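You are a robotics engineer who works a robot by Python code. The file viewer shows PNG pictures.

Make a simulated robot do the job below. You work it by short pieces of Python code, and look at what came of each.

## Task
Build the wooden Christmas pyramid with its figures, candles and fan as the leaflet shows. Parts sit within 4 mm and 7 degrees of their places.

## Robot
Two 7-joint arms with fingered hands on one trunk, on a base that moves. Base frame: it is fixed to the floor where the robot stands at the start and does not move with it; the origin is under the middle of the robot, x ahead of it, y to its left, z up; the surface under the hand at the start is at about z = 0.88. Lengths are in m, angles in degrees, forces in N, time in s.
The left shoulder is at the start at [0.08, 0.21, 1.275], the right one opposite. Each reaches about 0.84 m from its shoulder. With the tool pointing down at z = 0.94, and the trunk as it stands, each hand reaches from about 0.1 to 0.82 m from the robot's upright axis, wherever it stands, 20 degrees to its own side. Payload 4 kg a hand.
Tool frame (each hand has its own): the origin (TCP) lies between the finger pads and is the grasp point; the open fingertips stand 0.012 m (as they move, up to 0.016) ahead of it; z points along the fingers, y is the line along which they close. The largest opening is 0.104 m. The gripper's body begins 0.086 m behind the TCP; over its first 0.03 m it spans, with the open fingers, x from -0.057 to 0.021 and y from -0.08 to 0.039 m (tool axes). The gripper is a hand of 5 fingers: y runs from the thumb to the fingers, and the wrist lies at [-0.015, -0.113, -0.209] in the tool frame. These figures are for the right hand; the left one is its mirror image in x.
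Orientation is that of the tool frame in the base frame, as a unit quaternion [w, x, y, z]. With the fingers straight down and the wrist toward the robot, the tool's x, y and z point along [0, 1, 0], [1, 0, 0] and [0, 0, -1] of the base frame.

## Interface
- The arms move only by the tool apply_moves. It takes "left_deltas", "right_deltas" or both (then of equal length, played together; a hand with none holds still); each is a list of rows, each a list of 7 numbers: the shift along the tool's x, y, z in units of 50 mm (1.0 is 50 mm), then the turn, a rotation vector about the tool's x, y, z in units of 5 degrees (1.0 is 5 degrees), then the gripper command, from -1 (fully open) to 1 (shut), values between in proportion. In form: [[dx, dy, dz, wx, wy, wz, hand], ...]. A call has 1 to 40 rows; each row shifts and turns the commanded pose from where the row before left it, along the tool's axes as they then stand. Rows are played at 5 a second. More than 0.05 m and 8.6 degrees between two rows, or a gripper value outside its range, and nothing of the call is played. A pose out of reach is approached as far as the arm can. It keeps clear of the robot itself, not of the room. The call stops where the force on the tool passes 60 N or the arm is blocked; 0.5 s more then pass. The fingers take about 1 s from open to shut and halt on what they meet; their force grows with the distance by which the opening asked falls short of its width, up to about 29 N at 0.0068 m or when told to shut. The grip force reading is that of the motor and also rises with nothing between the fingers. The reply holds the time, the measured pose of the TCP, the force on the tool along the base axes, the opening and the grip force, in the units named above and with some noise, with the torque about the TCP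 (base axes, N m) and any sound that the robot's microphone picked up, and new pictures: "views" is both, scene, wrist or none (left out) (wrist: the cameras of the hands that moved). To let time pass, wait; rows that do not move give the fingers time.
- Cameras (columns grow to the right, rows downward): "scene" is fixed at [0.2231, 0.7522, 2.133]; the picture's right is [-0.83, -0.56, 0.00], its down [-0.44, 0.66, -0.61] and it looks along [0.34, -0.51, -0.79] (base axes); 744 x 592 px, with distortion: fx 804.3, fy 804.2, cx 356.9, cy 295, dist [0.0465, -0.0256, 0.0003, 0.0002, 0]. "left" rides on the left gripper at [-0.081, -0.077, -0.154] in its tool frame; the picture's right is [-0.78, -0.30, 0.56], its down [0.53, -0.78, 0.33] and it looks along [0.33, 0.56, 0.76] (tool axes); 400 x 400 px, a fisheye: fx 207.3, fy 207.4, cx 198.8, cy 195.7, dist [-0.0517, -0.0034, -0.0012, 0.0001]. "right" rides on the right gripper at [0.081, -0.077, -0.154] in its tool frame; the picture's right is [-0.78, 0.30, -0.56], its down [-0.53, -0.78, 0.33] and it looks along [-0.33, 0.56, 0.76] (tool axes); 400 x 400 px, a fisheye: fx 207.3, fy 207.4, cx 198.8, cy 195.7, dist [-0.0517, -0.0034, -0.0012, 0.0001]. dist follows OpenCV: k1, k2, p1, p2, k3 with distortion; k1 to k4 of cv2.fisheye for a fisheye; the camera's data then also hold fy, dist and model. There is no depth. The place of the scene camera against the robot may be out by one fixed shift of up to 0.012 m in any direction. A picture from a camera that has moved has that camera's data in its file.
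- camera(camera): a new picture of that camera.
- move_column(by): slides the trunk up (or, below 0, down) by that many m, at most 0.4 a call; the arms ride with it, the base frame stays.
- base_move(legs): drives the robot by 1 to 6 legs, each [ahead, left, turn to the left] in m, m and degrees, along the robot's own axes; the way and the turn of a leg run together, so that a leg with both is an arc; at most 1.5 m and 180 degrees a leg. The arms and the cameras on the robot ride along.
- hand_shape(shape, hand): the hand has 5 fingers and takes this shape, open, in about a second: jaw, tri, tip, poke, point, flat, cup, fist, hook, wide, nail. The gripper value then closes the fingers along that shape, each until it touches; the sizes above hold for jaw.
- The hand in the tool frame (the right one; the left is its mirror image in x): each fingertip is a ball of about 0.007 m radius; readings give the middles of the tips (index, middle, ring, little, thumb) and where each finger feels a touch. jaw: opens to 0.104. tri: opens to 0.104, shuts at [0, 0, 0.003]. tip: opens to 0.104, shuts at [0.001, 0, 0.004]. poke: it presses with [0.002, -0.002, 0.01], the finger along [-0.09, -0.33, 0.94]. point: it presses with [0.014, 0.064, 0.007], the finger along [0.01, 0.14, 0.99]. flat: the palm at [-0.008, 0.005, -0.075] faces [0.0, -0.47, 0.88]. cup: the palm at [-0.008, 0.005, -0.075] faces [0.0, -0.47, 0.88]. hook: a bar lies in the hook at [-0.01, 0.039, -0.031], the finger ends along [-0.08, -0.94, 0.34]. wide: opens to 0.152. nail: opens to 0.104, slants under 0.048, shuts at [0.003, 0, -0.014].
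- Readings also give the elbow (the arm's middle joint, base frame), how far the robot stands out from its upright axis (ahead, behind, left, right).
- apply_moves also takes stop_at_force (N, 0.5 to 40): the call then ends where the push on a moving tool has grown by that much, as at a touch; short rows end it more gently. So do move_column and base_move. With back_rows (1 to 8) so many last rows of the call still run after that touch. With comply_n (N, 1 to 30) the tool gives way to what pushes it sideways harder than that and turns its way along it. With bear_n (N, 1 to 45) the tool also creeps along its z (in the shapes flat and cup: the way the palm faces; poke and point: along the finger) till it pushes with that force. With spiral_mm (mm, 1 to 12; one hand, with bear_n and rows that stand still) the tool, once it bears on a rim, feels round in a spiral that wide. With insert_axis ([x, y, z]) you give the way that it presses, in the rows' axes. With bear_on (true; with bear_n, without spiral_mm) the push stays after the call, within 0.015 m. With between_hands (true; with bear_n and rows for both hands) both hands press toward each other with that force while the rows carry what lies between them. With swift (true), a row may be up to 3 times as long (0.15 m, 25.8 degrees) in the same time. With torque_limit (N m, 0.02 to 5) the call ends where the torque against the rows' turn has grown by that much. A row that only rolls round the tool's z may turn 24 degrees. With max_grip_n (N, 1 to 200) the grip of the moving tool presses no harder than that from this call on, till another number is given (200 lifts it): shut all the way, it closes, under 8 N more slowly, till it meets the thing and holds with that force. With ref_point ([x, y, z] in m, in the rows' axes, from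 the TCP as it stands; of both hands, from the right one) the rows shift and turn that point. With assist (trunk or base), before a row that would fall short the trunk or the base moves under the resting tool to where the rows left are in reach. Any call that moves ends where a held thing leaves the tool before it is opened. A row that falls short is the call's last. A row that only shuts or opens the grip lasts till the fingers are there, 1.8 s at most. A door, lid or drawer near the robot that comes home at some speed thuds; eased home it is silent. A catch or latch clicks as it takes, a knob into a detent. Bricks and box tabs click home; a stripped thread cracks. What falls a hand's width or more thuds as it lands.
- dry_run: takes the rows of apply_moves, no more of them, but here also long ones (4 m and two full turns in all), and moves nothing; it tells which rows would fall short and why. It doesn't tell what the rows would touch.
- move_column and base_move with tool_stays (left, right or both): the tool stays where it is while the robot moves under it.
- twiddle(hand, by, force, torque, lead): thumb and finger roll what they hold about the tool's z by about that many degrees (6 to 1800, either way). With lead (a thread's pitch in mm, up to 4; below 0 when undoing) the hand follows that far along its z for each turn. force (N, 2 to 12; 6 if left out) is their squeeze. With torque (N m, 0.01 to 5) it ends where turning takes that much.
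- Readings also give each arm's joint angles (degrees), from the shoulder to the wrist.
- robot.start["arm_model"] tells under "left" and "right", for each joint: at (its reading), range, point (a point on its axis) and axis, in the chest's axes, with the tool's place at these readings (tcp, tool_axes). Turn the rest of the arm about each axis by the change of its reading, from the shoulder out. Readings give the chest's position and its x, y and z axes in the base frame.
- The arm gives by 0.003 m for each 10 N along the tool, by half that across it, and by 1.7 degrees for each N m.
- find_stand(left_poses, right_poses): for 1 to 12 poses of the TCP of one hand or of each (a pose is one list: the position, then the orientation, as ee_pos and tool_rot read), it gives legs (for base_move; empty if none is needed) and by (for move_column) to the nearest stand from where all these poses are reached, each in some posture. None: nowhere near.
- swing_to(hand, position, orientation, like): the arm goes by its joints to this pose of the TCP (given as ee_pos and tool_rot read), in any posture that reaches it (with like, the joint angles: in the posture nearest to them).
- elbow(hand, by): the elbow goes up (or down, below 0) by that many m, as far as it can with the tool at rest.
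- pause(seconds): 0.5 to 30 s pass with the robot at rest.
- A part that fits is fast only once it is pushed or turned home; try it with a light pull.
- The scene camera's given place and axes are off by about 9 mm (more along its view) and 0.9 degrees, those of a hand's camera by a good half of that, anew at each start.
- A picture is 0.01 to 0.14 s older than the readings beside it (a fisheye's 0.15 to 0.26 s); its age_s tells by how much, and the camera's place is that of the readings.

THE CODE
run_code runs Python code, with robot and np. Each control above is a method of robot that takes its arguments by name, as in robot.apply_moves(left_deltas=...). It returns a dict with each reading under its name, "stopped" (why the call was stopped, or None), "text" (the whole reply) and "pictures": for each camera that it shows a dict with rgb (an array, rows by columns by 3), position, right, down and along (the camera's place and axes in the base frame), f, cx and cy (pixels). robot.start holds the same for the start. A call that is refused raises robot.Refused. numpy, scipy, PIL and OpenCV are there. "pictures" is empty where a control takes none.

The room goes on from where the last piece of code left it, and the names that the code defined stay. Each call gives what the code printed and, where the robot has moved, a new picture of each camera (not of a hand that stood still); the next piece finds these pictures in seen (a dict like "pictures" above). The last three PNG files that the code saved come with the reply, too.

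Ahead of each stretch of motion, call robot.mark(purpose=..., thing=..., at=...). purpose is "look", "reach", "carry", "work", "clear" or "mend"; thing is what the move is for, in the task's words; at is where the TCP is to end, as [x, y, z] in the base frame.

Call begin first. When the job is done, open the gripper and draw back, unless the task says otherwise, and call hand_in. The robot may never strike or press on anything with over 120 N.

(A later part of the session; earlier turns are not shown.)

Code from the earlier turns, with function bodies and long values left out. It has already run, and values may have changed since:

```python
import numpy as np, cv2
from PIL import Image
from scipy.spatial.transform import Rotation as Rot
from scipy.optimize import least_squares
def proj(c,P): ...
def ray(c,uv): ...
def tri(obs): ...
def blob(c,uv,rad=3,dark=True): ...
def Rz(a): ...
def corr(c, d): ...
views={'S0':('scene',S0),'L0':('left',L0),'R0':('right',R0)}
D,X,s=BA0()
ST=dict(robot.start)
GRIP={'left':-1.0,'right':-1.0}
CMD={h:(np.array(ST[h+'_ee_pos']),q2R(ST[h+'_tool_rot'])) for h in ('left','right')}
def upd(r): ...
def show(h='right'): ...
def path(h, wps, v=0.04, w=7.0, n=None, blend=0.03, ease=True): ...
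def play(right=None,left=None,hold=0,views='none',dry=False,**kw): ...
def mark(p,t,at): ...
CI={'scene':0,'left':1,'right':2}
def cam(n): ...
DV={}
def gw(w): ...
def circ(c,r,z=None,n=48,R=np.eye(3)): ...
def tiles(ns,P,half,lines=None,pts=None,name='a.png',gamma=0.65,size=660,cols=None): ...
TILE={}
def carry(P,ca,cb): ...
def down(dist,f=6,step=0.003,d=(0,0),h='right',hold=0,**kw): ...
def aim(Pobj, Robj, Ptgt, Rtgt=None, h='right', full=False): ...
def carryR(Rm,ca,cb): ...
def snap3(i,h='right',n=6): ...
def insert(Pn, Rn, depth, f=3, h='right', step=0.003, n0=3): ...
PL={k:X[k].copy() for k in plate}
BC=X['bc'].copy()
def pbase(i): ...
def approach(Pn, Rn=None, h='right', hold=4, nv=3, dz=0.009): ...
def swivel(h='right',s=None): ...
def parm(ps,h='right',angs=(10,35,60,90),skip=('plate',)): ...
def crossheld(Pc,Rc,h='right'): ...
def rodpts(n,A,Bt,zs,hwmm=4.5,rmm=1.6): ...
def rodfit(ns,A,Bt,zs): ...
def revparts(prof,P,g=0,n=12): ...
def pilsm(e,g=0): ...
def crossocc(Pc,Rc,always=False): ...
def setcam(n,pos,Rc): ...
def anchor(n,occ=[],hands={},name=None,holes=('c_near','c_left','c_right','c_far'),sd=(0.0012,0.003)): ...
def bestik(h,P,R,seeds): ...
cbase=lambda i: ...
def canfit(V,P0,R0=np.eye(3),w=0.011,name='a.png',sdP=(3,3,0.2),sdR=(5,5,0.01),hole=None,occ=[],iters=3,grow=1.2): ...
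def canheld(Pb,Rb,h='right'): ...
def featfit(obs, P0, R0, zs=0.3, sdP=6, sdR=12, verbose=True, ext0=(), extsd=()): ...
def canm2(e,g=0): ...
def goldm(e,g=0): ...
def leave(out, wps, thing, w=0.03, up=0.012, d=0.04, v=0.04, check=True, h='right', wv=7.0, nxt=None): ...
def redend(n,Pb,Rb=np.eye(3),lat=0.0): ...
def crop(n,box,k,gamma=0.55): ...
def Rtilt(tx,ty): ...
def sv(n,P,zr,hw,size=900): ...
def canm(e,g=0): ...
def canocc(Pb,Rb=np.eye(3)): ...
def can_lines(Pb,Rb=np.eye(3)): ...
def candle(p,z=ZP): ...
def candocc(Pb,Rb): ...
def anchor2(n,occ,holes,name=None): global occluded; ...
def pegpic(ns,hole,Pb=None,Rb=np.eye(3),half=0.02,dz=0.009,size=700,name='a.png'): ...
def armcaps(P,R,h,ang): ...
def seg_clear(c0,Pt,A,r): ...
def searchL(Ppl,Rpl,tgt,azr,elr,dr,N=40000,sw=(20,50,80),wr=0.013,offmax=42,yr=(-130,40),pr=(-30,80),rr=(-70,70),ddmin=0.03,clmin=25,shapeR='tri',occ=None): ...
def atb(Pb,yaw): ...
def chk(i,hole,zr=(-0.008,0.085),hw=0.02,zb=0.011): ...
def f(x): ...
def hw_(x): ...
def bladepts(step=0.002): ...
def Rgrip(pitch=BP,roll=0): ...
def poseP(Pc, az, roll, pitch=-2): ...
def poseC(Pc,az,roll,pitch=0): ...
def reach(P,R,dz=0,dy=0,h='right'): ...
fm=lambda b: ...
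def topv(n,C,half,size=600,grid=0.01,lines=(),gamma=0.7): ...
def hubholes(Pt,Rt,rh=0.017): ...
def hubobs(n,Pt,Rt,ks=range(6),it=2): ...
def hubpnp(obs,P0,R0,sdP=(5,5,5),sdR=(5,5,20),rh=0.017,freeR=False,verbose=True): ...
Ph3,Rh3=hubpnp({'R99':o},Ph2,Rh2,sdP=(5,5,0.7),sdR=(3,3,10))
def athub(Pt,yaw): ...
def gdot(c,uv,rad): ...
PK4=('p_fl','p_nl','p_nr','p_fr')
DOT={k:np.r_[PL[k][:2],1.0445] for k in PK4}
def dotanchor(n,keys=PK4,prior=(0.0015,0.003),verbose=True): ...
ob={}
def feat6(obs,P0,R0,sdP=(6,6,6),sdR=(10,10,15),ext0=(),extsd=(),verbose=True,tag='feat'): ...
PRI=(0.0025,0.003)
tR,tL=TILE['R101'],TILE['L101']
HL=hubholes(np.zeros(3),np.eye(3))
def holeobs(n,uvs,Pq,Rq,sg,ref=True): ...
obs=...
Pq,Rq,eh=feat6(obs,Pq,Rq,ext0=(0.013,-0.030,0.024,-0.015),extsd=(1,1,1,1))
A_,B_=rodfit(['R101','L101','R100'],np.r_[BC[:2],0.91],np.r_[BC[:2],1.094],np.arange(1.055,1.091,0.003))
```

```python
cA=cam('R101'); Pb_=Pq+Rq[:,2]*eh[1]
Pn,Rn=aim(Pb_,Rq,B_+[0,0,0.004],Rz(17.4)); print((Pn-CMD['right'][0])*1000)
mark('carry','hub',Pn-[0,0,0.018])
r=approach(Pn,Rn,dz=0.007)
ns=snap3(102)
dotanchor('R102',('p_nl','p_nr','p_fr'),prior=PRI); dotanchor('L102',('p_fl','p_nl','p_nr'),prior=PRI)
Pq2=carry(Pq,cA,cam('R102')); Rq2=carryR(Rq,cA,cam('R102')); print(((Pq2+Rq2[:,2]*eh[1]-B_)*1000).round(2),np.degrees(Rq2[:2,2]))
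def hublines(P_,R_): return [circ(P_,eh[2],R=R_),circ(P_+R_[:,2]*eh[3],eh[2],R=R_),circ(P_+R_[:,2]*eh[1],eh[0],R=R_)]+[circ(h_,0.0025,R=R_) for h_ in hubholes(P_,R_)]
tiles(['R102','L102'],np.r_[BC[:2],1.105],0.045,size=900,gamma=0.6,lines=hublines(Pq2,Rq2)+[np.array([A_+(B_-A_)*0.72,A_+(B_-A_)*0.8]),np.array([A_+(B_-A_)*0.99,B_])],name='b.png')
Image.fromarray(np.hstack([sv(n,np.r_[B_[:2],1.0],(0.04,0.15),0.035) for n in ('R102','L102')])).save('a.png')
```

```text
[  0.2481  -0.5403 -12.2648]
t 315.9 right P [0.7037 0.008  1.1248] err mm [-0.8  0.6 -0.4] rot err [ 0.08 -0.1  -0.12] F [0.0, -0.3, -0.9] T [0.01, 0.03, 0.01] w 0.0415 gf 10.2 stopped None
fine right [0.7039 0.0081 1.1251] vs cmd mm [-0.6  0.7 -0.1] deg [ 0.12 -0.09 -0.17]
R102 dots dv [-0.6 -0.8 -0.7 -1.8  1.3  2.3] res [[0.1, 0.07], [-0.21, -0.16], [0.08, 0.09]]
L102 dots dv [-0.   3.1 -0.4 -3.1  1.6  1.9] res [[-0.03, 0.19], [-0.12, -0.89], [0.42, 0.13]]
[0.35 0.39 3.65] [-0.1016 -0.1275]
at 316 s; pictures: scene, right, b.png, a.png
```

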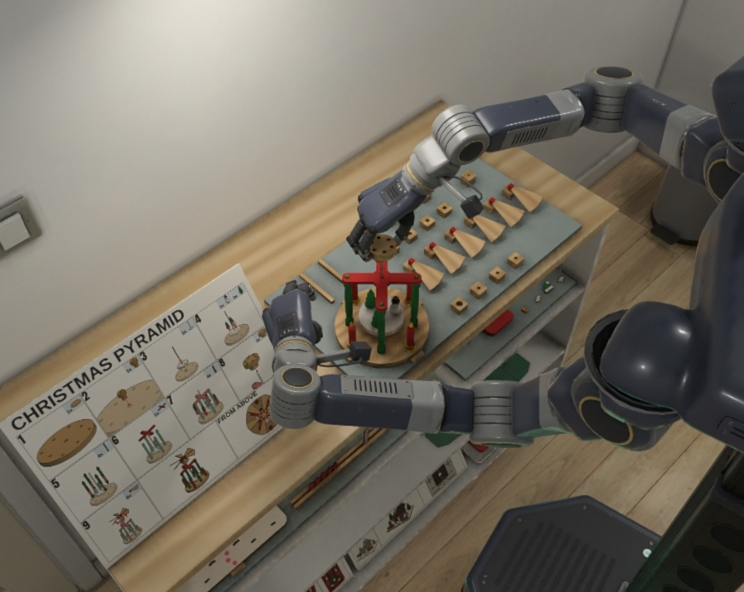

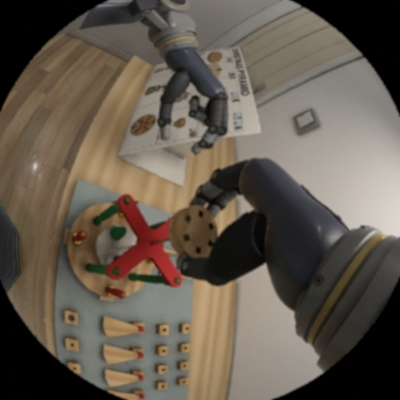

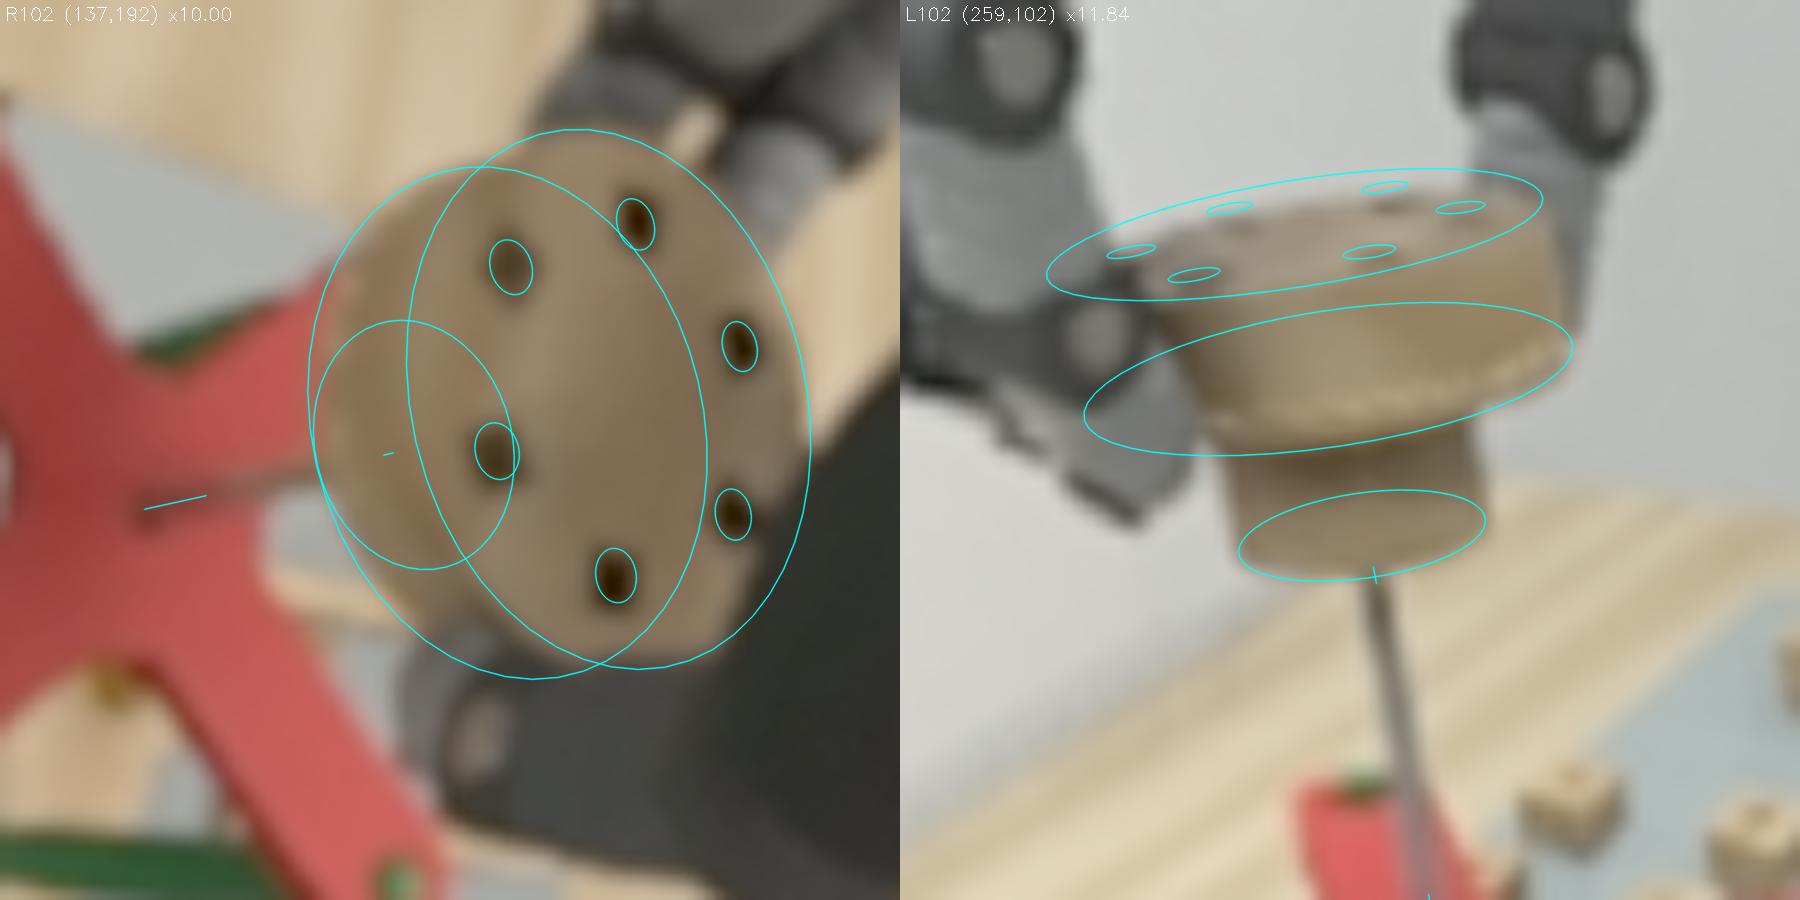

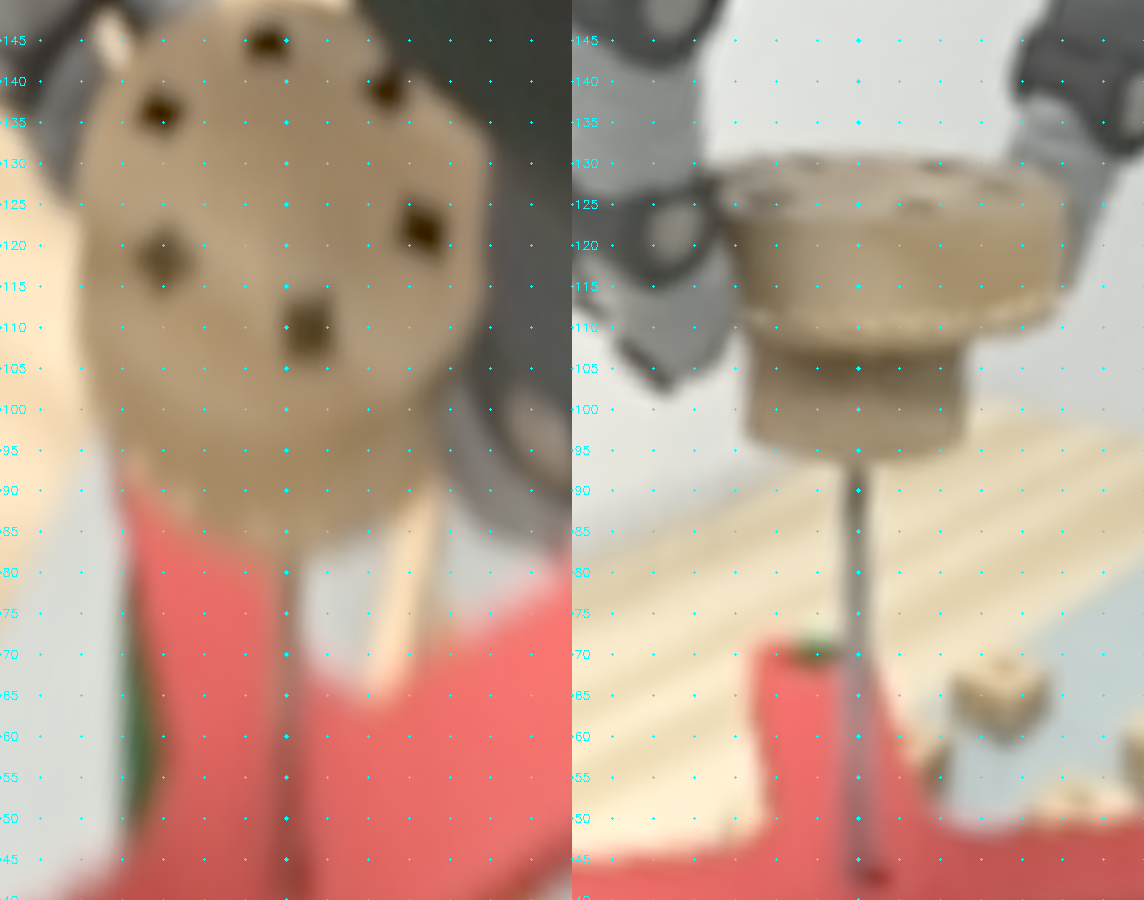

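```python
tR,tL=TILE['R102'],TILE['L102']
uvR=[tR(*p) for p in ((637,222),(743,348),(735,515),(614,578),(503,458),(514,268))]
for n in ('R98','R99','R100','R101','R102'):
    print(n,np.array([blob(cam(n),u,2.4) for u in uvR]).round(2).tolist())
ims=[]
for n in ('R99','R100','R102'):
    a=cam(n)['f32'][198:266,160:228]; a=cv2.resize(a.astype(np.float32),(620,620),interpolation=cv2.INTER_CUBIC); a=(255*(np.clip(a,0,255)/np.percentile(a,90)).clip(0,1)**0.9).astype(np.uint8).copy()
    for x in range(0,620,62): a[x,::4]=(0,255,255); a[::4,x]=(0,255,255)
    ims.append(a)
Image.fromarray(np.hstack(ims)).save('a.png')
Image.fromarray(sv('L102',np.r_[B_[:2],1.0],(0.088,0.138),0.035)).save('b.png')
print(ST['right_fingertips'],ST['right_touch'])
```

```text
R98 [[199.66, 217.1], [209.53, 229.26], [207.7, 245.8], [195.73, 251.98], [184.27, 239.13], [186.52, 220.62]]
R99 [[200.3, 214.12], [210.31, 225.88], [209.9, 242.97], [197.84, 250.24], [185.77, 237.42], [187.41, 218.6]]
R100 [[200.51, 214.25], [210.71, 226.03], [209.81, 242.79], [198.27, 250.15], [186.24, 237.58], [187.5, 218.4]]
R101 [[200.39, 213.78], [210.67, 226.05], [210.15, 243.05], [197.84, 249.59], [186.15, 237.52], [187.48, 217.98]]
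R102 [[200.43, 213.7], [210.66, 226.08], [210.24, 243.22], [197.86, 249.72], [186.18, 237.54], [187.47, 217.99]]
[[0.0084, 0.0283, 0.004], [-0.0084, 0.0261, 0.0041], [-0.0255, -0.0035, -0.0664], [-0.0376, -0.0047, -0.0708], [-0.0001, -0.0298, 0.003]] [[0.0094, 0.0226, 0.0043], [-0.0057, 0.0219, 0.0029], None, None, [0.001, -0.0242, 0.0035]]
at 316 s; pictures: a.png, b.png
```

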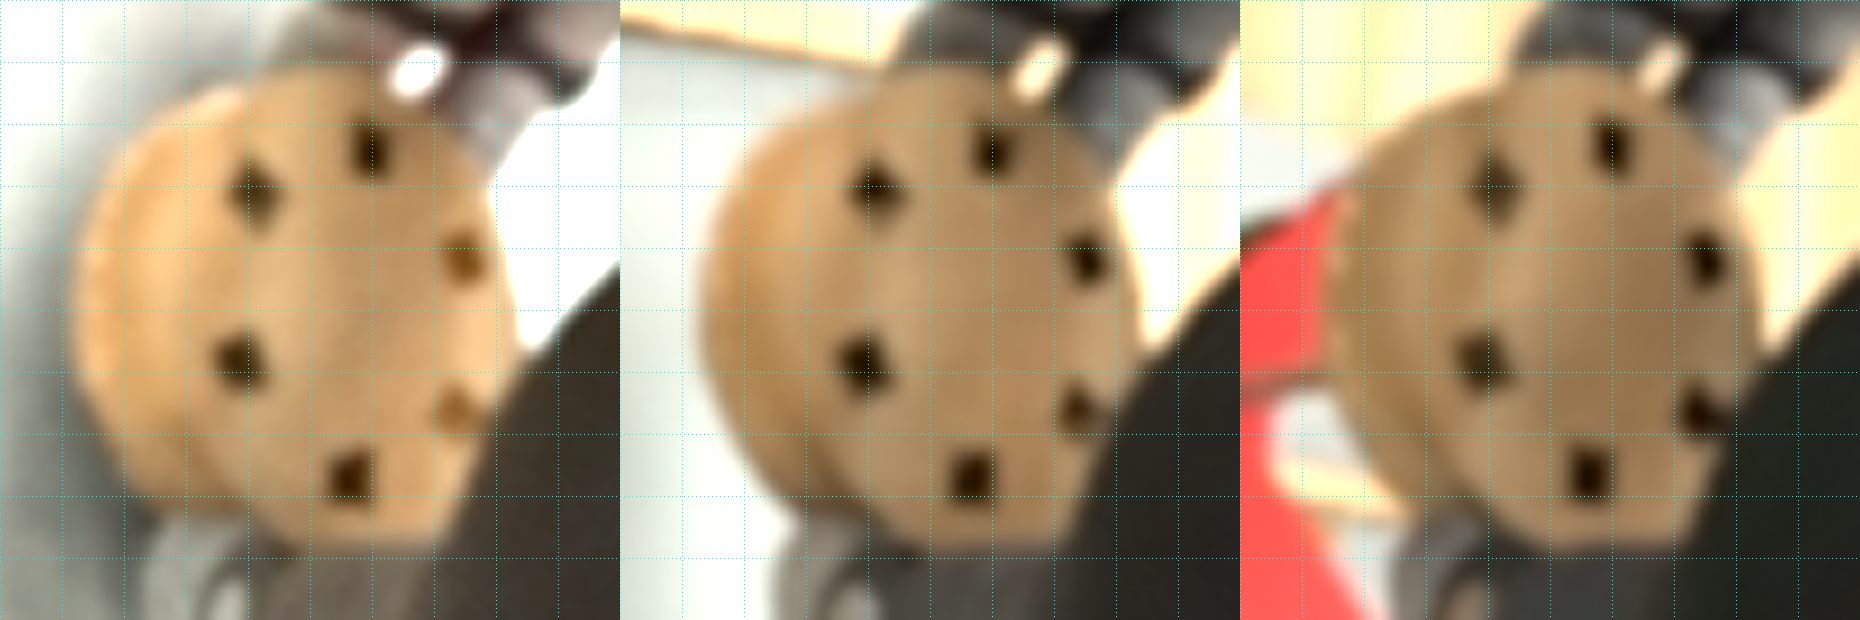

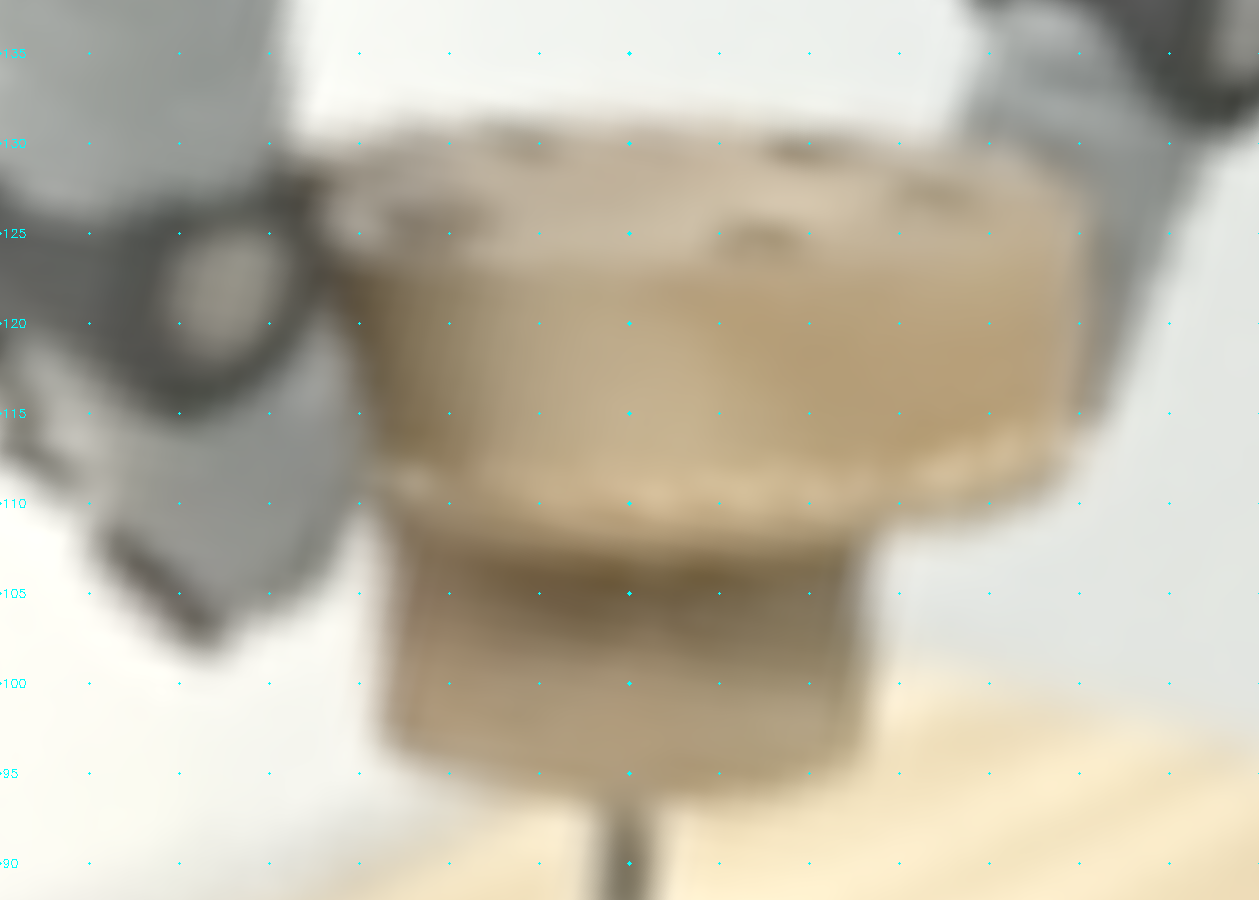

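```python
def svpt(n,P,x,z):
    c=cam(n); v=P-c['position']; v[2]=0; v/=np.linalg.norm(v); s=np.cross(v,[0,0,1]); return proj(c,P+s*x*1e-3+[0,0,z*1e-3])[0]
O_=np.r_[B_[:2],1.0]; sL=lambda px,py: svpt('L102',O_,(px-629.5)/18.0,138-py/18.0)
obs=holeobs('R102',uvR,Pq2,Rq2,0.3)
obs+=holeobs('L102',[sL(*p) for p in ((435,222),(760,240),(930,195),(805,152),(525,146))],Pq2-[0,0,0.001],Rq2,0.4,False)
obs+=[('L102','side',sL(*p),lambda e:e[0],0.25) for p in ((393,560),(384,720),(868,560),(869,720))]+[('L102','ring',sL(*p),lambda e:(e[0],e[1],-1),0.3) for p in ((450,782),(630,802),(800,782))]
obs+=[('L102','side',sL(*p),lambda e:e[2],0.4) for p in ((1083,250),(1078,400))]+[('L102','ring',sL(*p),lambda e:(e[2]-0.001,e[3],-1),0.4) for p in ((630,555),(950,520))]+[('L102','ring',sL(*p),lambda e:(e[2],0,-1),0.5) for p in ((450,268),(630,272),(850,268))]+[('L102','ring',sL(*p),lambda e:(e[2],0,1),0.5) for p in ((450,132),(630,122),(850,132))]
Rprior=carryR(Rh3 if False else Rz(7.5),cam('R99'),cam('R102')); print('in-hand prior tilt',np.degrees(Rprior[:2,2]))
Pq3,Rq3,eh=feat6(obs,Pq2,Rprior,sdR=(1.5,1.5,5),ext0=(0.013,-0.030,0.0245,-0.015),extsd=(0.5,1,0.5,1))
A_,B_=rodfit(['R102','L102','R101','L101'],A_,B_,np.arange(1.055,1.091,0.003))
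print('boss bottom - rod tip',((Pq3+Rq3[:,2]*eh[1]-B_)*1000).round(2))
tiles(['R102','L102'],np.r_[BC[:2],1.105],0.045,size=800,gamma=0.6,lines=hublines(Pq3,Rq3)+[np.array([A_+(B_-A_)*0.72,A_+(B_-A_)*0.9]),np.array([A_+(B_-A_)*0.99,B_])],name='a.png')
```

```text
in-hand prior tilt [-0.5077 -2.5333]
feat [0.7023 0.0077 1.128 ] shift [-0.1  -0.29 -1.01] yaw 17.9 tilt [ 1.22 -2.51] ext [ 13.27 -30.13  24.95 -14.72] sd [0.19 0.16 0.2  0.6  0.5  0.56 0.15 0.27 0.32 0.36] res [ 0.8  3.9  0.1  4.6 -0.4  5.9 -1.2  3.1 -0.4  2.1  2.   1.8 -0.7  0.5 -0.9 -0.9  0.3 -0.6 -0.6 -0.7 -1.5 -0.6 -1.5  0.4  0.3  0.4  0.1 -0.2  0.1  0.7 -0.1
  0.1 -0.2  1.4  1.2  1.8 -1.4 -1.  -1. ]
R102 4 res px 0.05 width mm 4.6
L102 7 res px 0.03 width mm 3.4
R101 5 res px -0.0 width mm 4.2
L101 6 res px -0.07 width mm 3.6
tip-BC [  0.77   1.18 187.79]
boss bottom - rod tip [-0.72  1.46  3.95]
at 316 s; pictures: a.png
```

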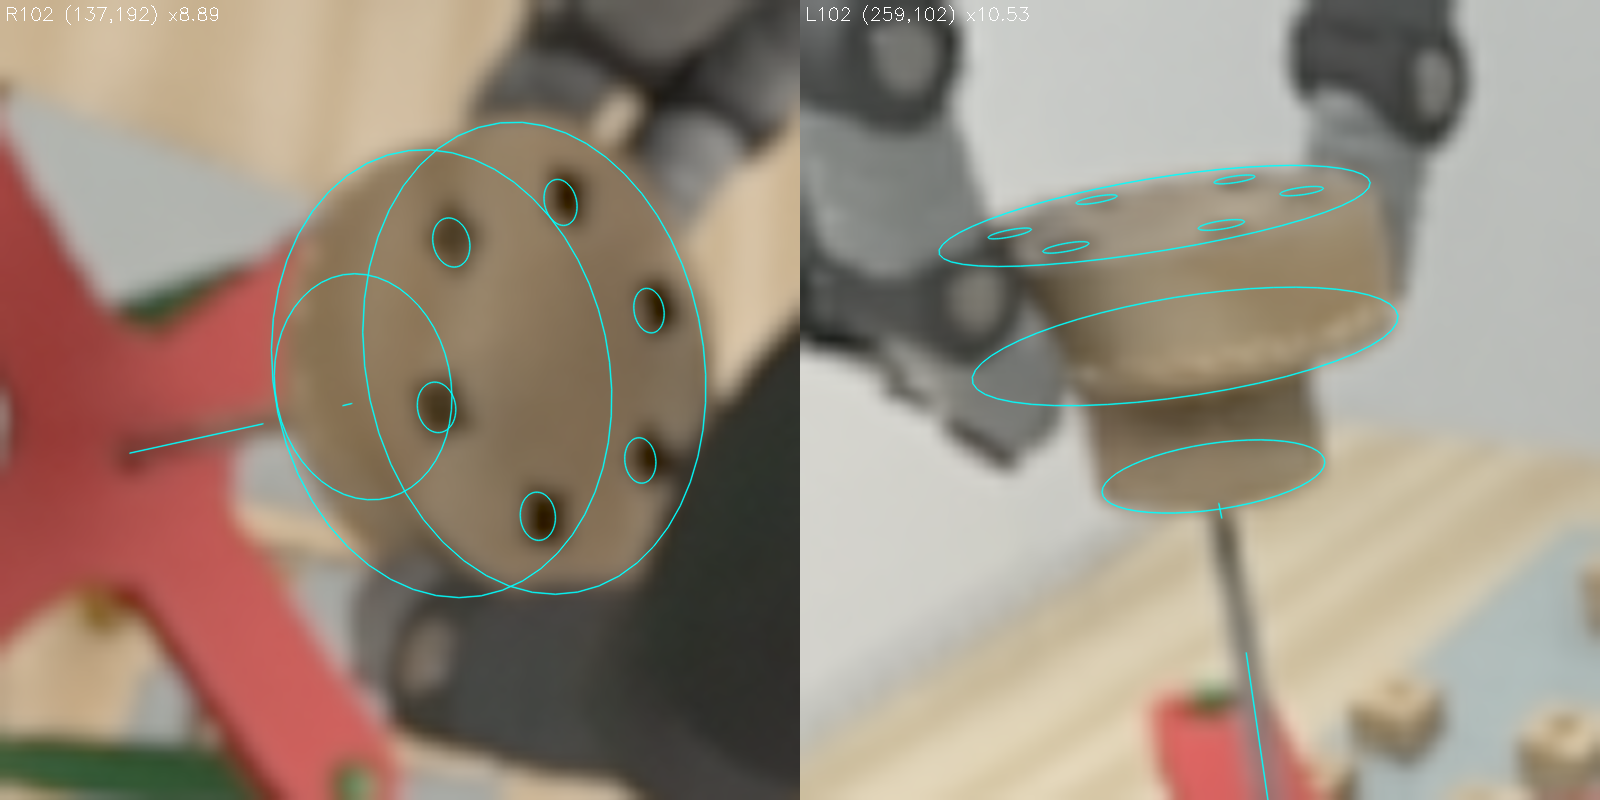

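```python
Rq3=Rtilt(-0.3,-2.6)@Rz(17.5); Pb_=B_+[-0.0008,0.00155,0.004]; cA=cam('R102')
Pn,Rn=aim(Pb_,Rq3,B_+[0,0,0.003],Rz(17.4)); print((Pn-CMD['right'][0])*1000)
mark('carry','hub',Pn-[0,0,0.018])
ps=path('right',[(Pn+[0,0,0.001],Rn)],n=2,ease=False)+[(Pn,Rn,1.0)]
r=play(right=ps,hold=4); show('right')
ns=snap3(103)
dotanchor('R103',('p_nl','p_nr','p_fr'),prior=PRI); dotanchor('L103',('p_fl','p_nl','p_nr'),prior=PRI)
Pq4=carry(Pb_+Rq3[:,2]*0.030,cA,cam('R103')); Rq4=carryR(Rq3,cA,cam('R103')); print(((Pq4-Rq4[:,2]*0.03-B_)*1000).round(2),np.degrees(Rq4[:2,2]))
Image.fromarray(np.hstack([sv(n,np.r_[B_[:2],1.0],(0.06,0.15),0.035) for n in ('R103','L103')])).save('a.png')
```

```text
[ 0.9421 -0.3259 -0.9944]
t 317.6 right P [0.7057 0.0074 1.1222] err mm [ 0.8 -0.4 -1.9] rot err [ 0.35 -0.08  0.19] F [0.1, -0.4, 0.7] T [-0.04, 0.02, 0.01] w 0.0415 gf 10.0 stopped None
fine right [0.7055 0.0082 1.1229] vs cmd mm [ 0.6  0.4 -1.2] deg [ 0.36 -0.12  0.16]
R103 dots dv [-0.7 -1.1 -1.3 -1.2  0.8  2.1] res [[0.08, 0.04], [-0.14, -0.11], [0.05, 0.08]]
L103 dots dv [-0.   3.1 -0.3 -2.9  1.6  2.1] res [[-0.03, 0.17], [-0.12, -0.84], [0.41, 0.14]]
[0.08 0.85 2.16] [-0.0954 -0.3728]
at 318 s; pictures: scene, a.png
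```

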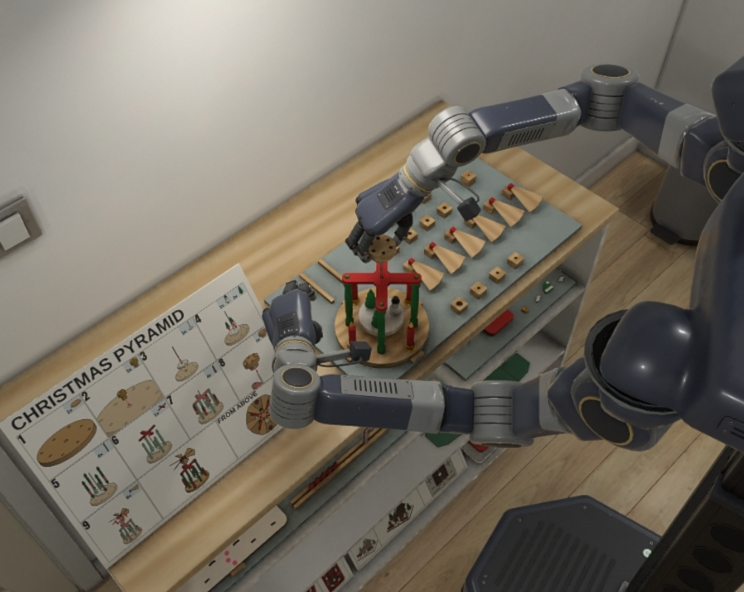

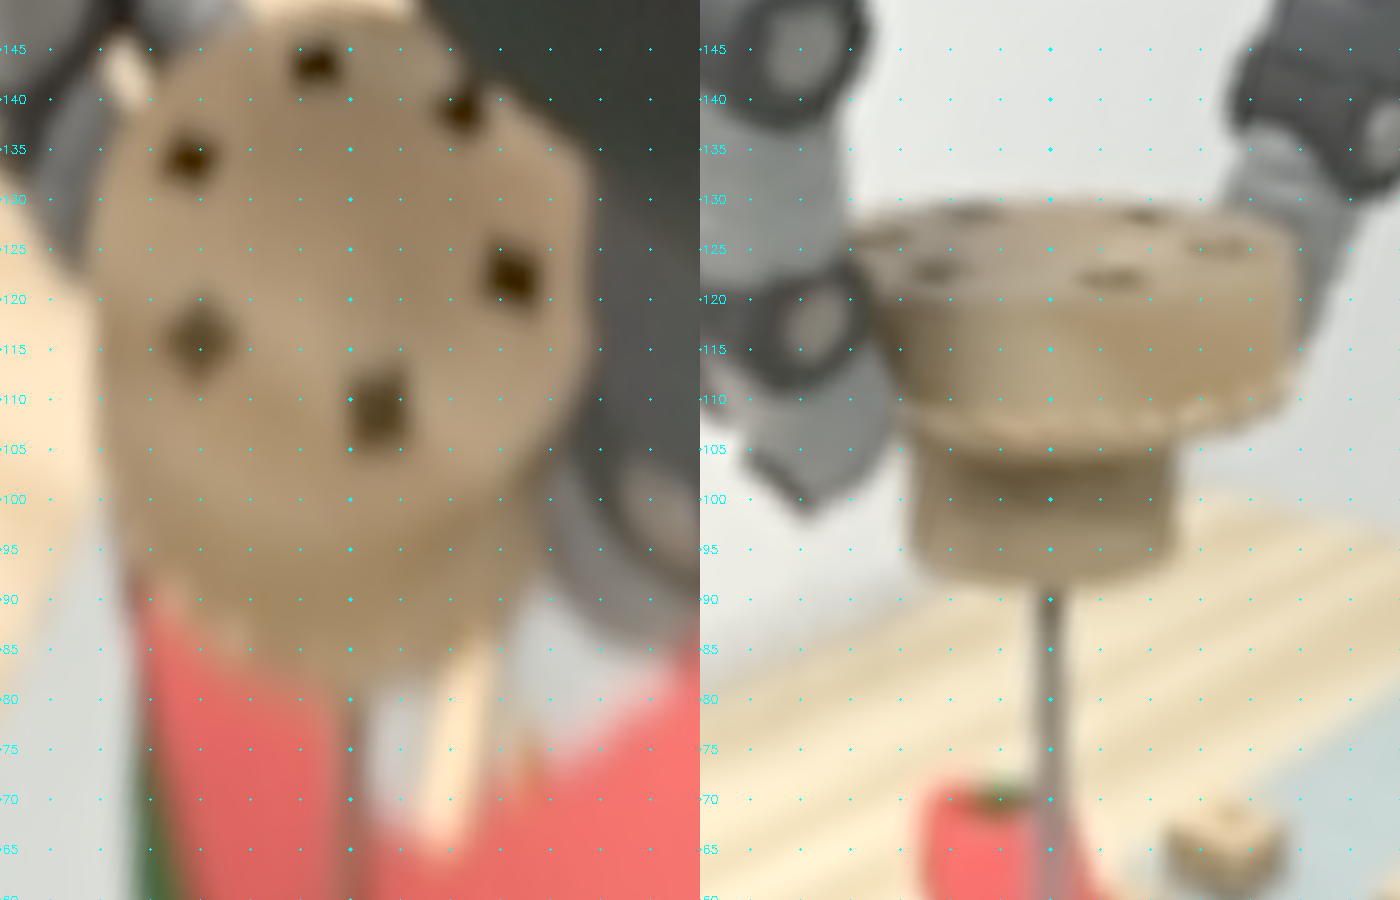

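```python
P,R=CMD['right']
mark('carry','hub',P+[-0.0001,-0.0009,-0.022])
r=insert(P+[-0.0001,-0.0009,0],R,0.026,f=2.5,n0=2,step=0.002)
ns=snap3(104)
dotanchor('R104',('p_nl','p_nr'),prior=PRI); dotanchor('L104',('p_fl','p_nl','p_nr'),prior=PRI)
Image.fromarray(np.hstack([sv(n,np.r_[B_[:2],1.0],(0.04,0.15),0.04) for n in ('R104','L104')])).save('a.png')
```

```text
t 320.9 right P [0.7047 0.0088 1.1064] err mm [0. 0. 0.] rot err [0. 0. 0.] F [0.2, 0.1, 0.9] T [0.02, -0.01, 0.0] w 0.0417 gf 10.1 stopped stopped in row 14 (right hand): the force on the tool changed by as much as was asked; the commanded pose now lies on the row's line, as far along as the tool got
below aim mm 16.5 [[0.0084, 0.0283, 0.004], [-0.0084, 0.0261, 0.0041], [-0.0255, -0.0035, -0.0664], [-0.0376, -0.0047, -0.0708], [-0.0001, -0.0298, 0.003]] [[0.0082, 0.0225, 0.0037], [-0.0062, 0.0219, 0.0028], None, None, [0.0, -0.0253, 0.0028]]
fine right [0.7047 0.0085 1.1066] vs cmd mm [ 0.  -0.3  0.2] deg [0.   0.01 0.  ]
R104 dots dv [-1.3 -0.   0.4 -0.8  0.4  2.3] res [[0.14, 0.04], [-0.14, -0.03]]
L104 dots dv [ 0.8  2.1  1.4 -2.3  2.2  2.7] res [[0.02, 0.15], [-0.19, -1.06], [0.34, 0.17]]
at 321 s; pictures: scene, right, a.png
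```

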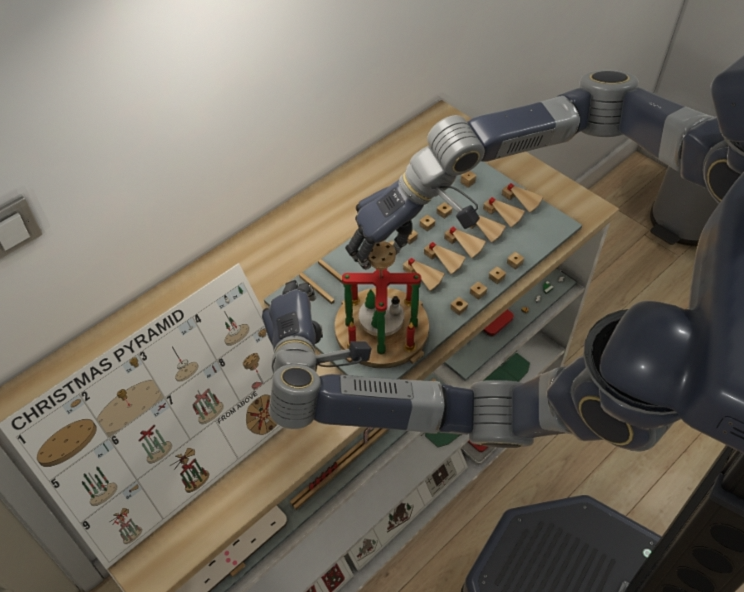

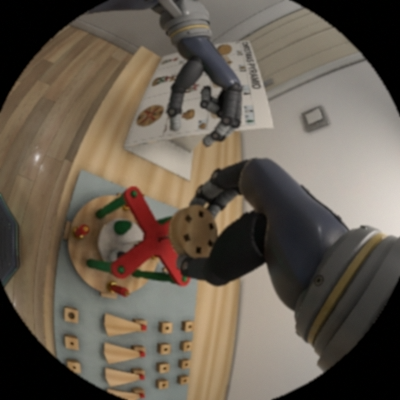

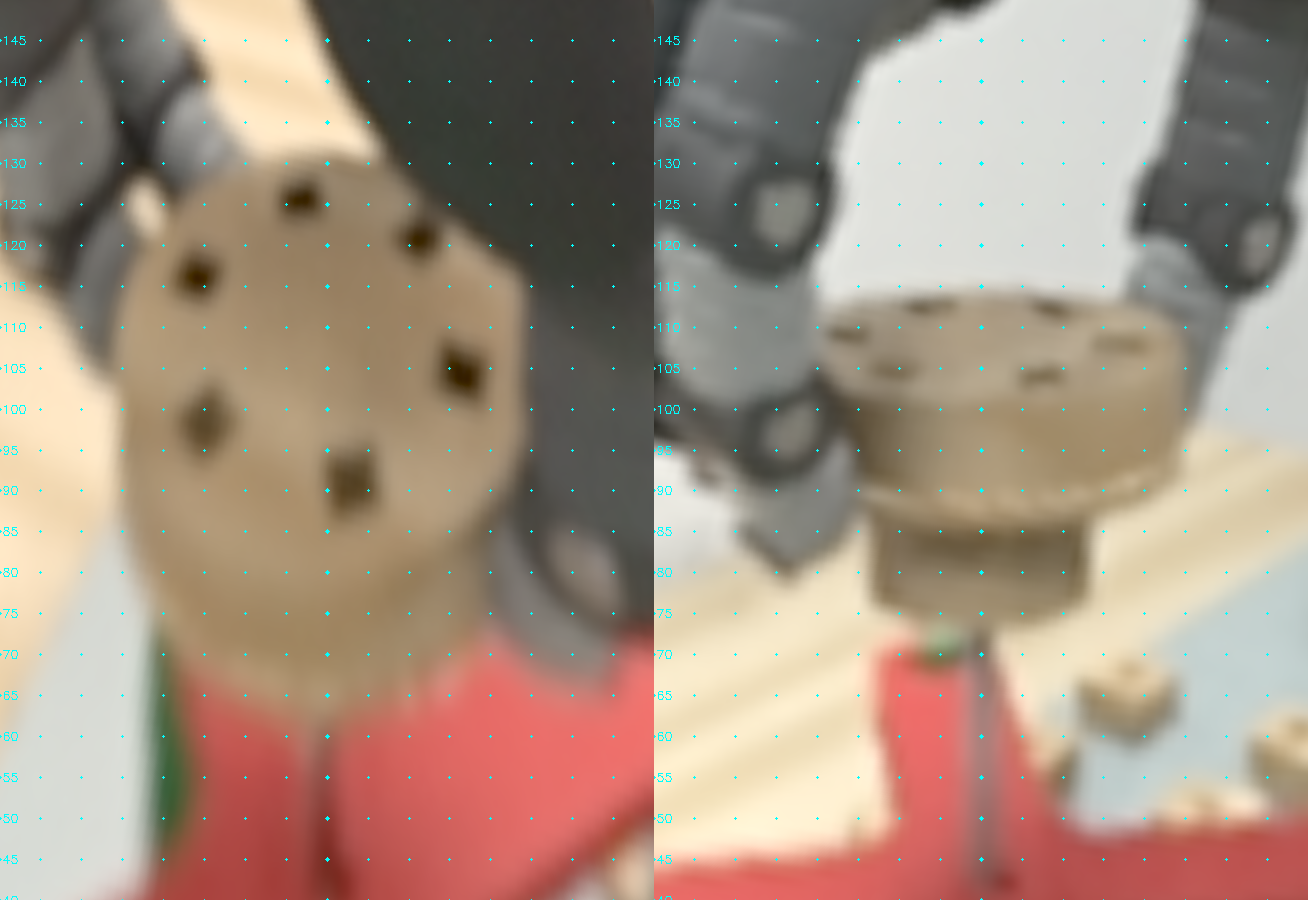

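```python
mark('work','hub',CMD['right'][0]-[0,0,0.002])
r=down(0.005,f=4.5,step=0.001)
ns=snap3(105)
DV['L105']=DV['L104'].copy(); dotanchor('L105',('p_fl','p_nl','p_nr'),prior=PRI)
Image.fromarray(np.hstack([sv(n,np.r_[B_[:2],1.0],(0.04,0.15),0.04) for n in ('L104','L105')])).save('a.png')
```

```text
t 322.1 right P [0.7066 0.0075 1.1053] err mm [0. 0. 0.] rot err [0. 0. 0.] F [0.1, 0.3, 1.6] T [-0.01, -0.02, -0.01] w 0.0418 gf 9.7 stopped stopped in row 4 (right hand): the force on the tool changed by as much as was asked; the commanded pose now lies on the row's line, as far along as the tool got
went down mm 1.3 {}
fine right [0.7066 0.007  1.106 ] vs cmd mm [ 0.  -0.5  0.7] deg [-0.05 -0.05 -0.02]
L105 dots dv [ 0.5  2.   0.4 -2.1  1.6  3.5] res [[-0.02, 0.11], [-0.12, -1.11], [0.31, 0.23]]
at 322 s; pictures: scene, a.png
```

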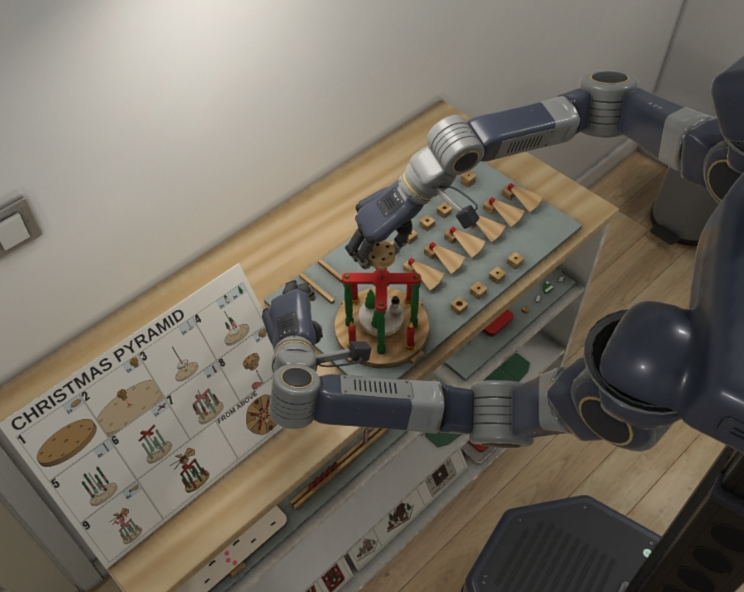

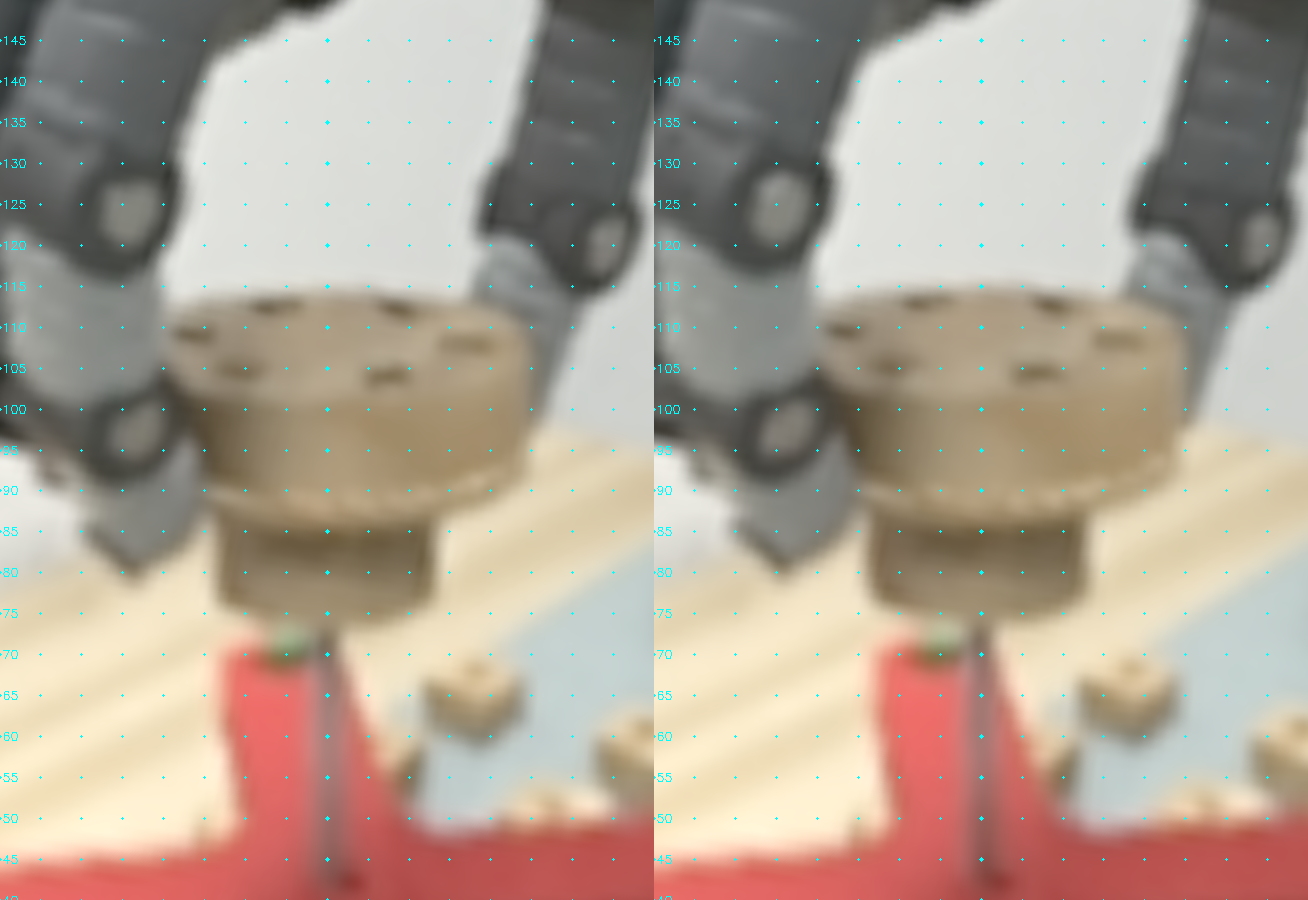

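```python
P,R=CMD['right']; g=gw(0.064)
ps=[(P+[0,0,0.0008],R,g)]*3+[(P+[0,0,z],R,g) for z in (0.004,0.012,0.024,0.036,0.042)]
mark('clear','hub',ps[-1][0]); r=play(right=ps); show('right')
r=upd(robot.hand_shape(shape='tip',hand='right')); GRIP['right']=-1; show('right'); print(ST['right_fingertips'])
ns=snap3(106)
dotanchor('R106',prior=PRI); dotanchor('L106',('p_fl','p_nl','p_nr'),prior=PRI); dotanchor('S106',prior=PRI)
Ph0=np.r_[B_[:2],1.1087]; Rh0=Rz(17.4)
o={n:hubobs(n,Ph0,Rh0) for n in ('R106','S106')}
Ph0,Rh0=hubpnp(o,Ph0,Rh0,sdP=(2,2,0.5),sdR=(2,2,10))
tiles(['R106','L106','S106'],Ph0-[0,0,0.01],0.04,size=620,gamma=0.6,lines=hublines(Ph0,Rh0))
```

```text
t 325.4 right P [0.7067 0.0069 1.1467] err mm [ 0.1 -0.1 -1.3] rot err [0.05 0.05 0.02] F [0.3, 0.7, 0.3] T [-0.03, 0.05, 0.03] w 0.0633 gf 0.0 stopped None
t 326.3 right P [0.7066 0.0069 1.1466] err mm [-0.  -0.1 -1.4] rot err [0.05 0.05 0.02] F [0.1, -0.1, -0.2] T [0.02, 0.01, 0.0] w 0.0953 gf 0.0 stopped None
[[0.0011, 0.0548, 0.0034], [-0.0088, -0.0036, -0.0425], [-0.0254, -0.0073, -0.0561], [-0.0355, -0.0077, -0.0616], [-0.0004, -0.0587, 0.0019]]
fine right [0.7061 0.0071 1.1471] vs cmd mm [-0.5  0.2 -0.9] deg [-0.03  0.04 -0.02]
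R106 dots dv [-0.8 -1.  -0.5 -0.3 -0.4  0.1] res [[-1.63, -0.44], [0.35, 0.12], [-0.14, -0.1], [0.18, 0.36]]
L106 dots dv [ 0.   1.8  0.6 -1.9  1.6  4.4] res [[-0.02, 0.1], [-0.15, -1.28], [0.44, 0.25]]
S106 dots dv [ 0.4  0.8 -0.8 -0.1  0.2  0.3] res [[0.11, -0.01], [-0.02, 0.08], [0.1, 0.2], [-0.31, -6.45]]
hub [0.7021 0.0085 1.1109] yaw 18.8 tilt [0.9 0.3] rh 17.0 sd [0.14 0.09 0.22 0.69 0.71 0.34 0.01] res [ 1.   0.7 -0.2 -2.3  1.8  0.7  1.4  0.6 -0.6 -0.9  1.3  1.5 -0.2  1.5  0.7  2.5  1.1  1.1 -0.3  0.6  0.7  2.   0.3  0.1]
at 328 s; pictures: scene, right, a.png
```

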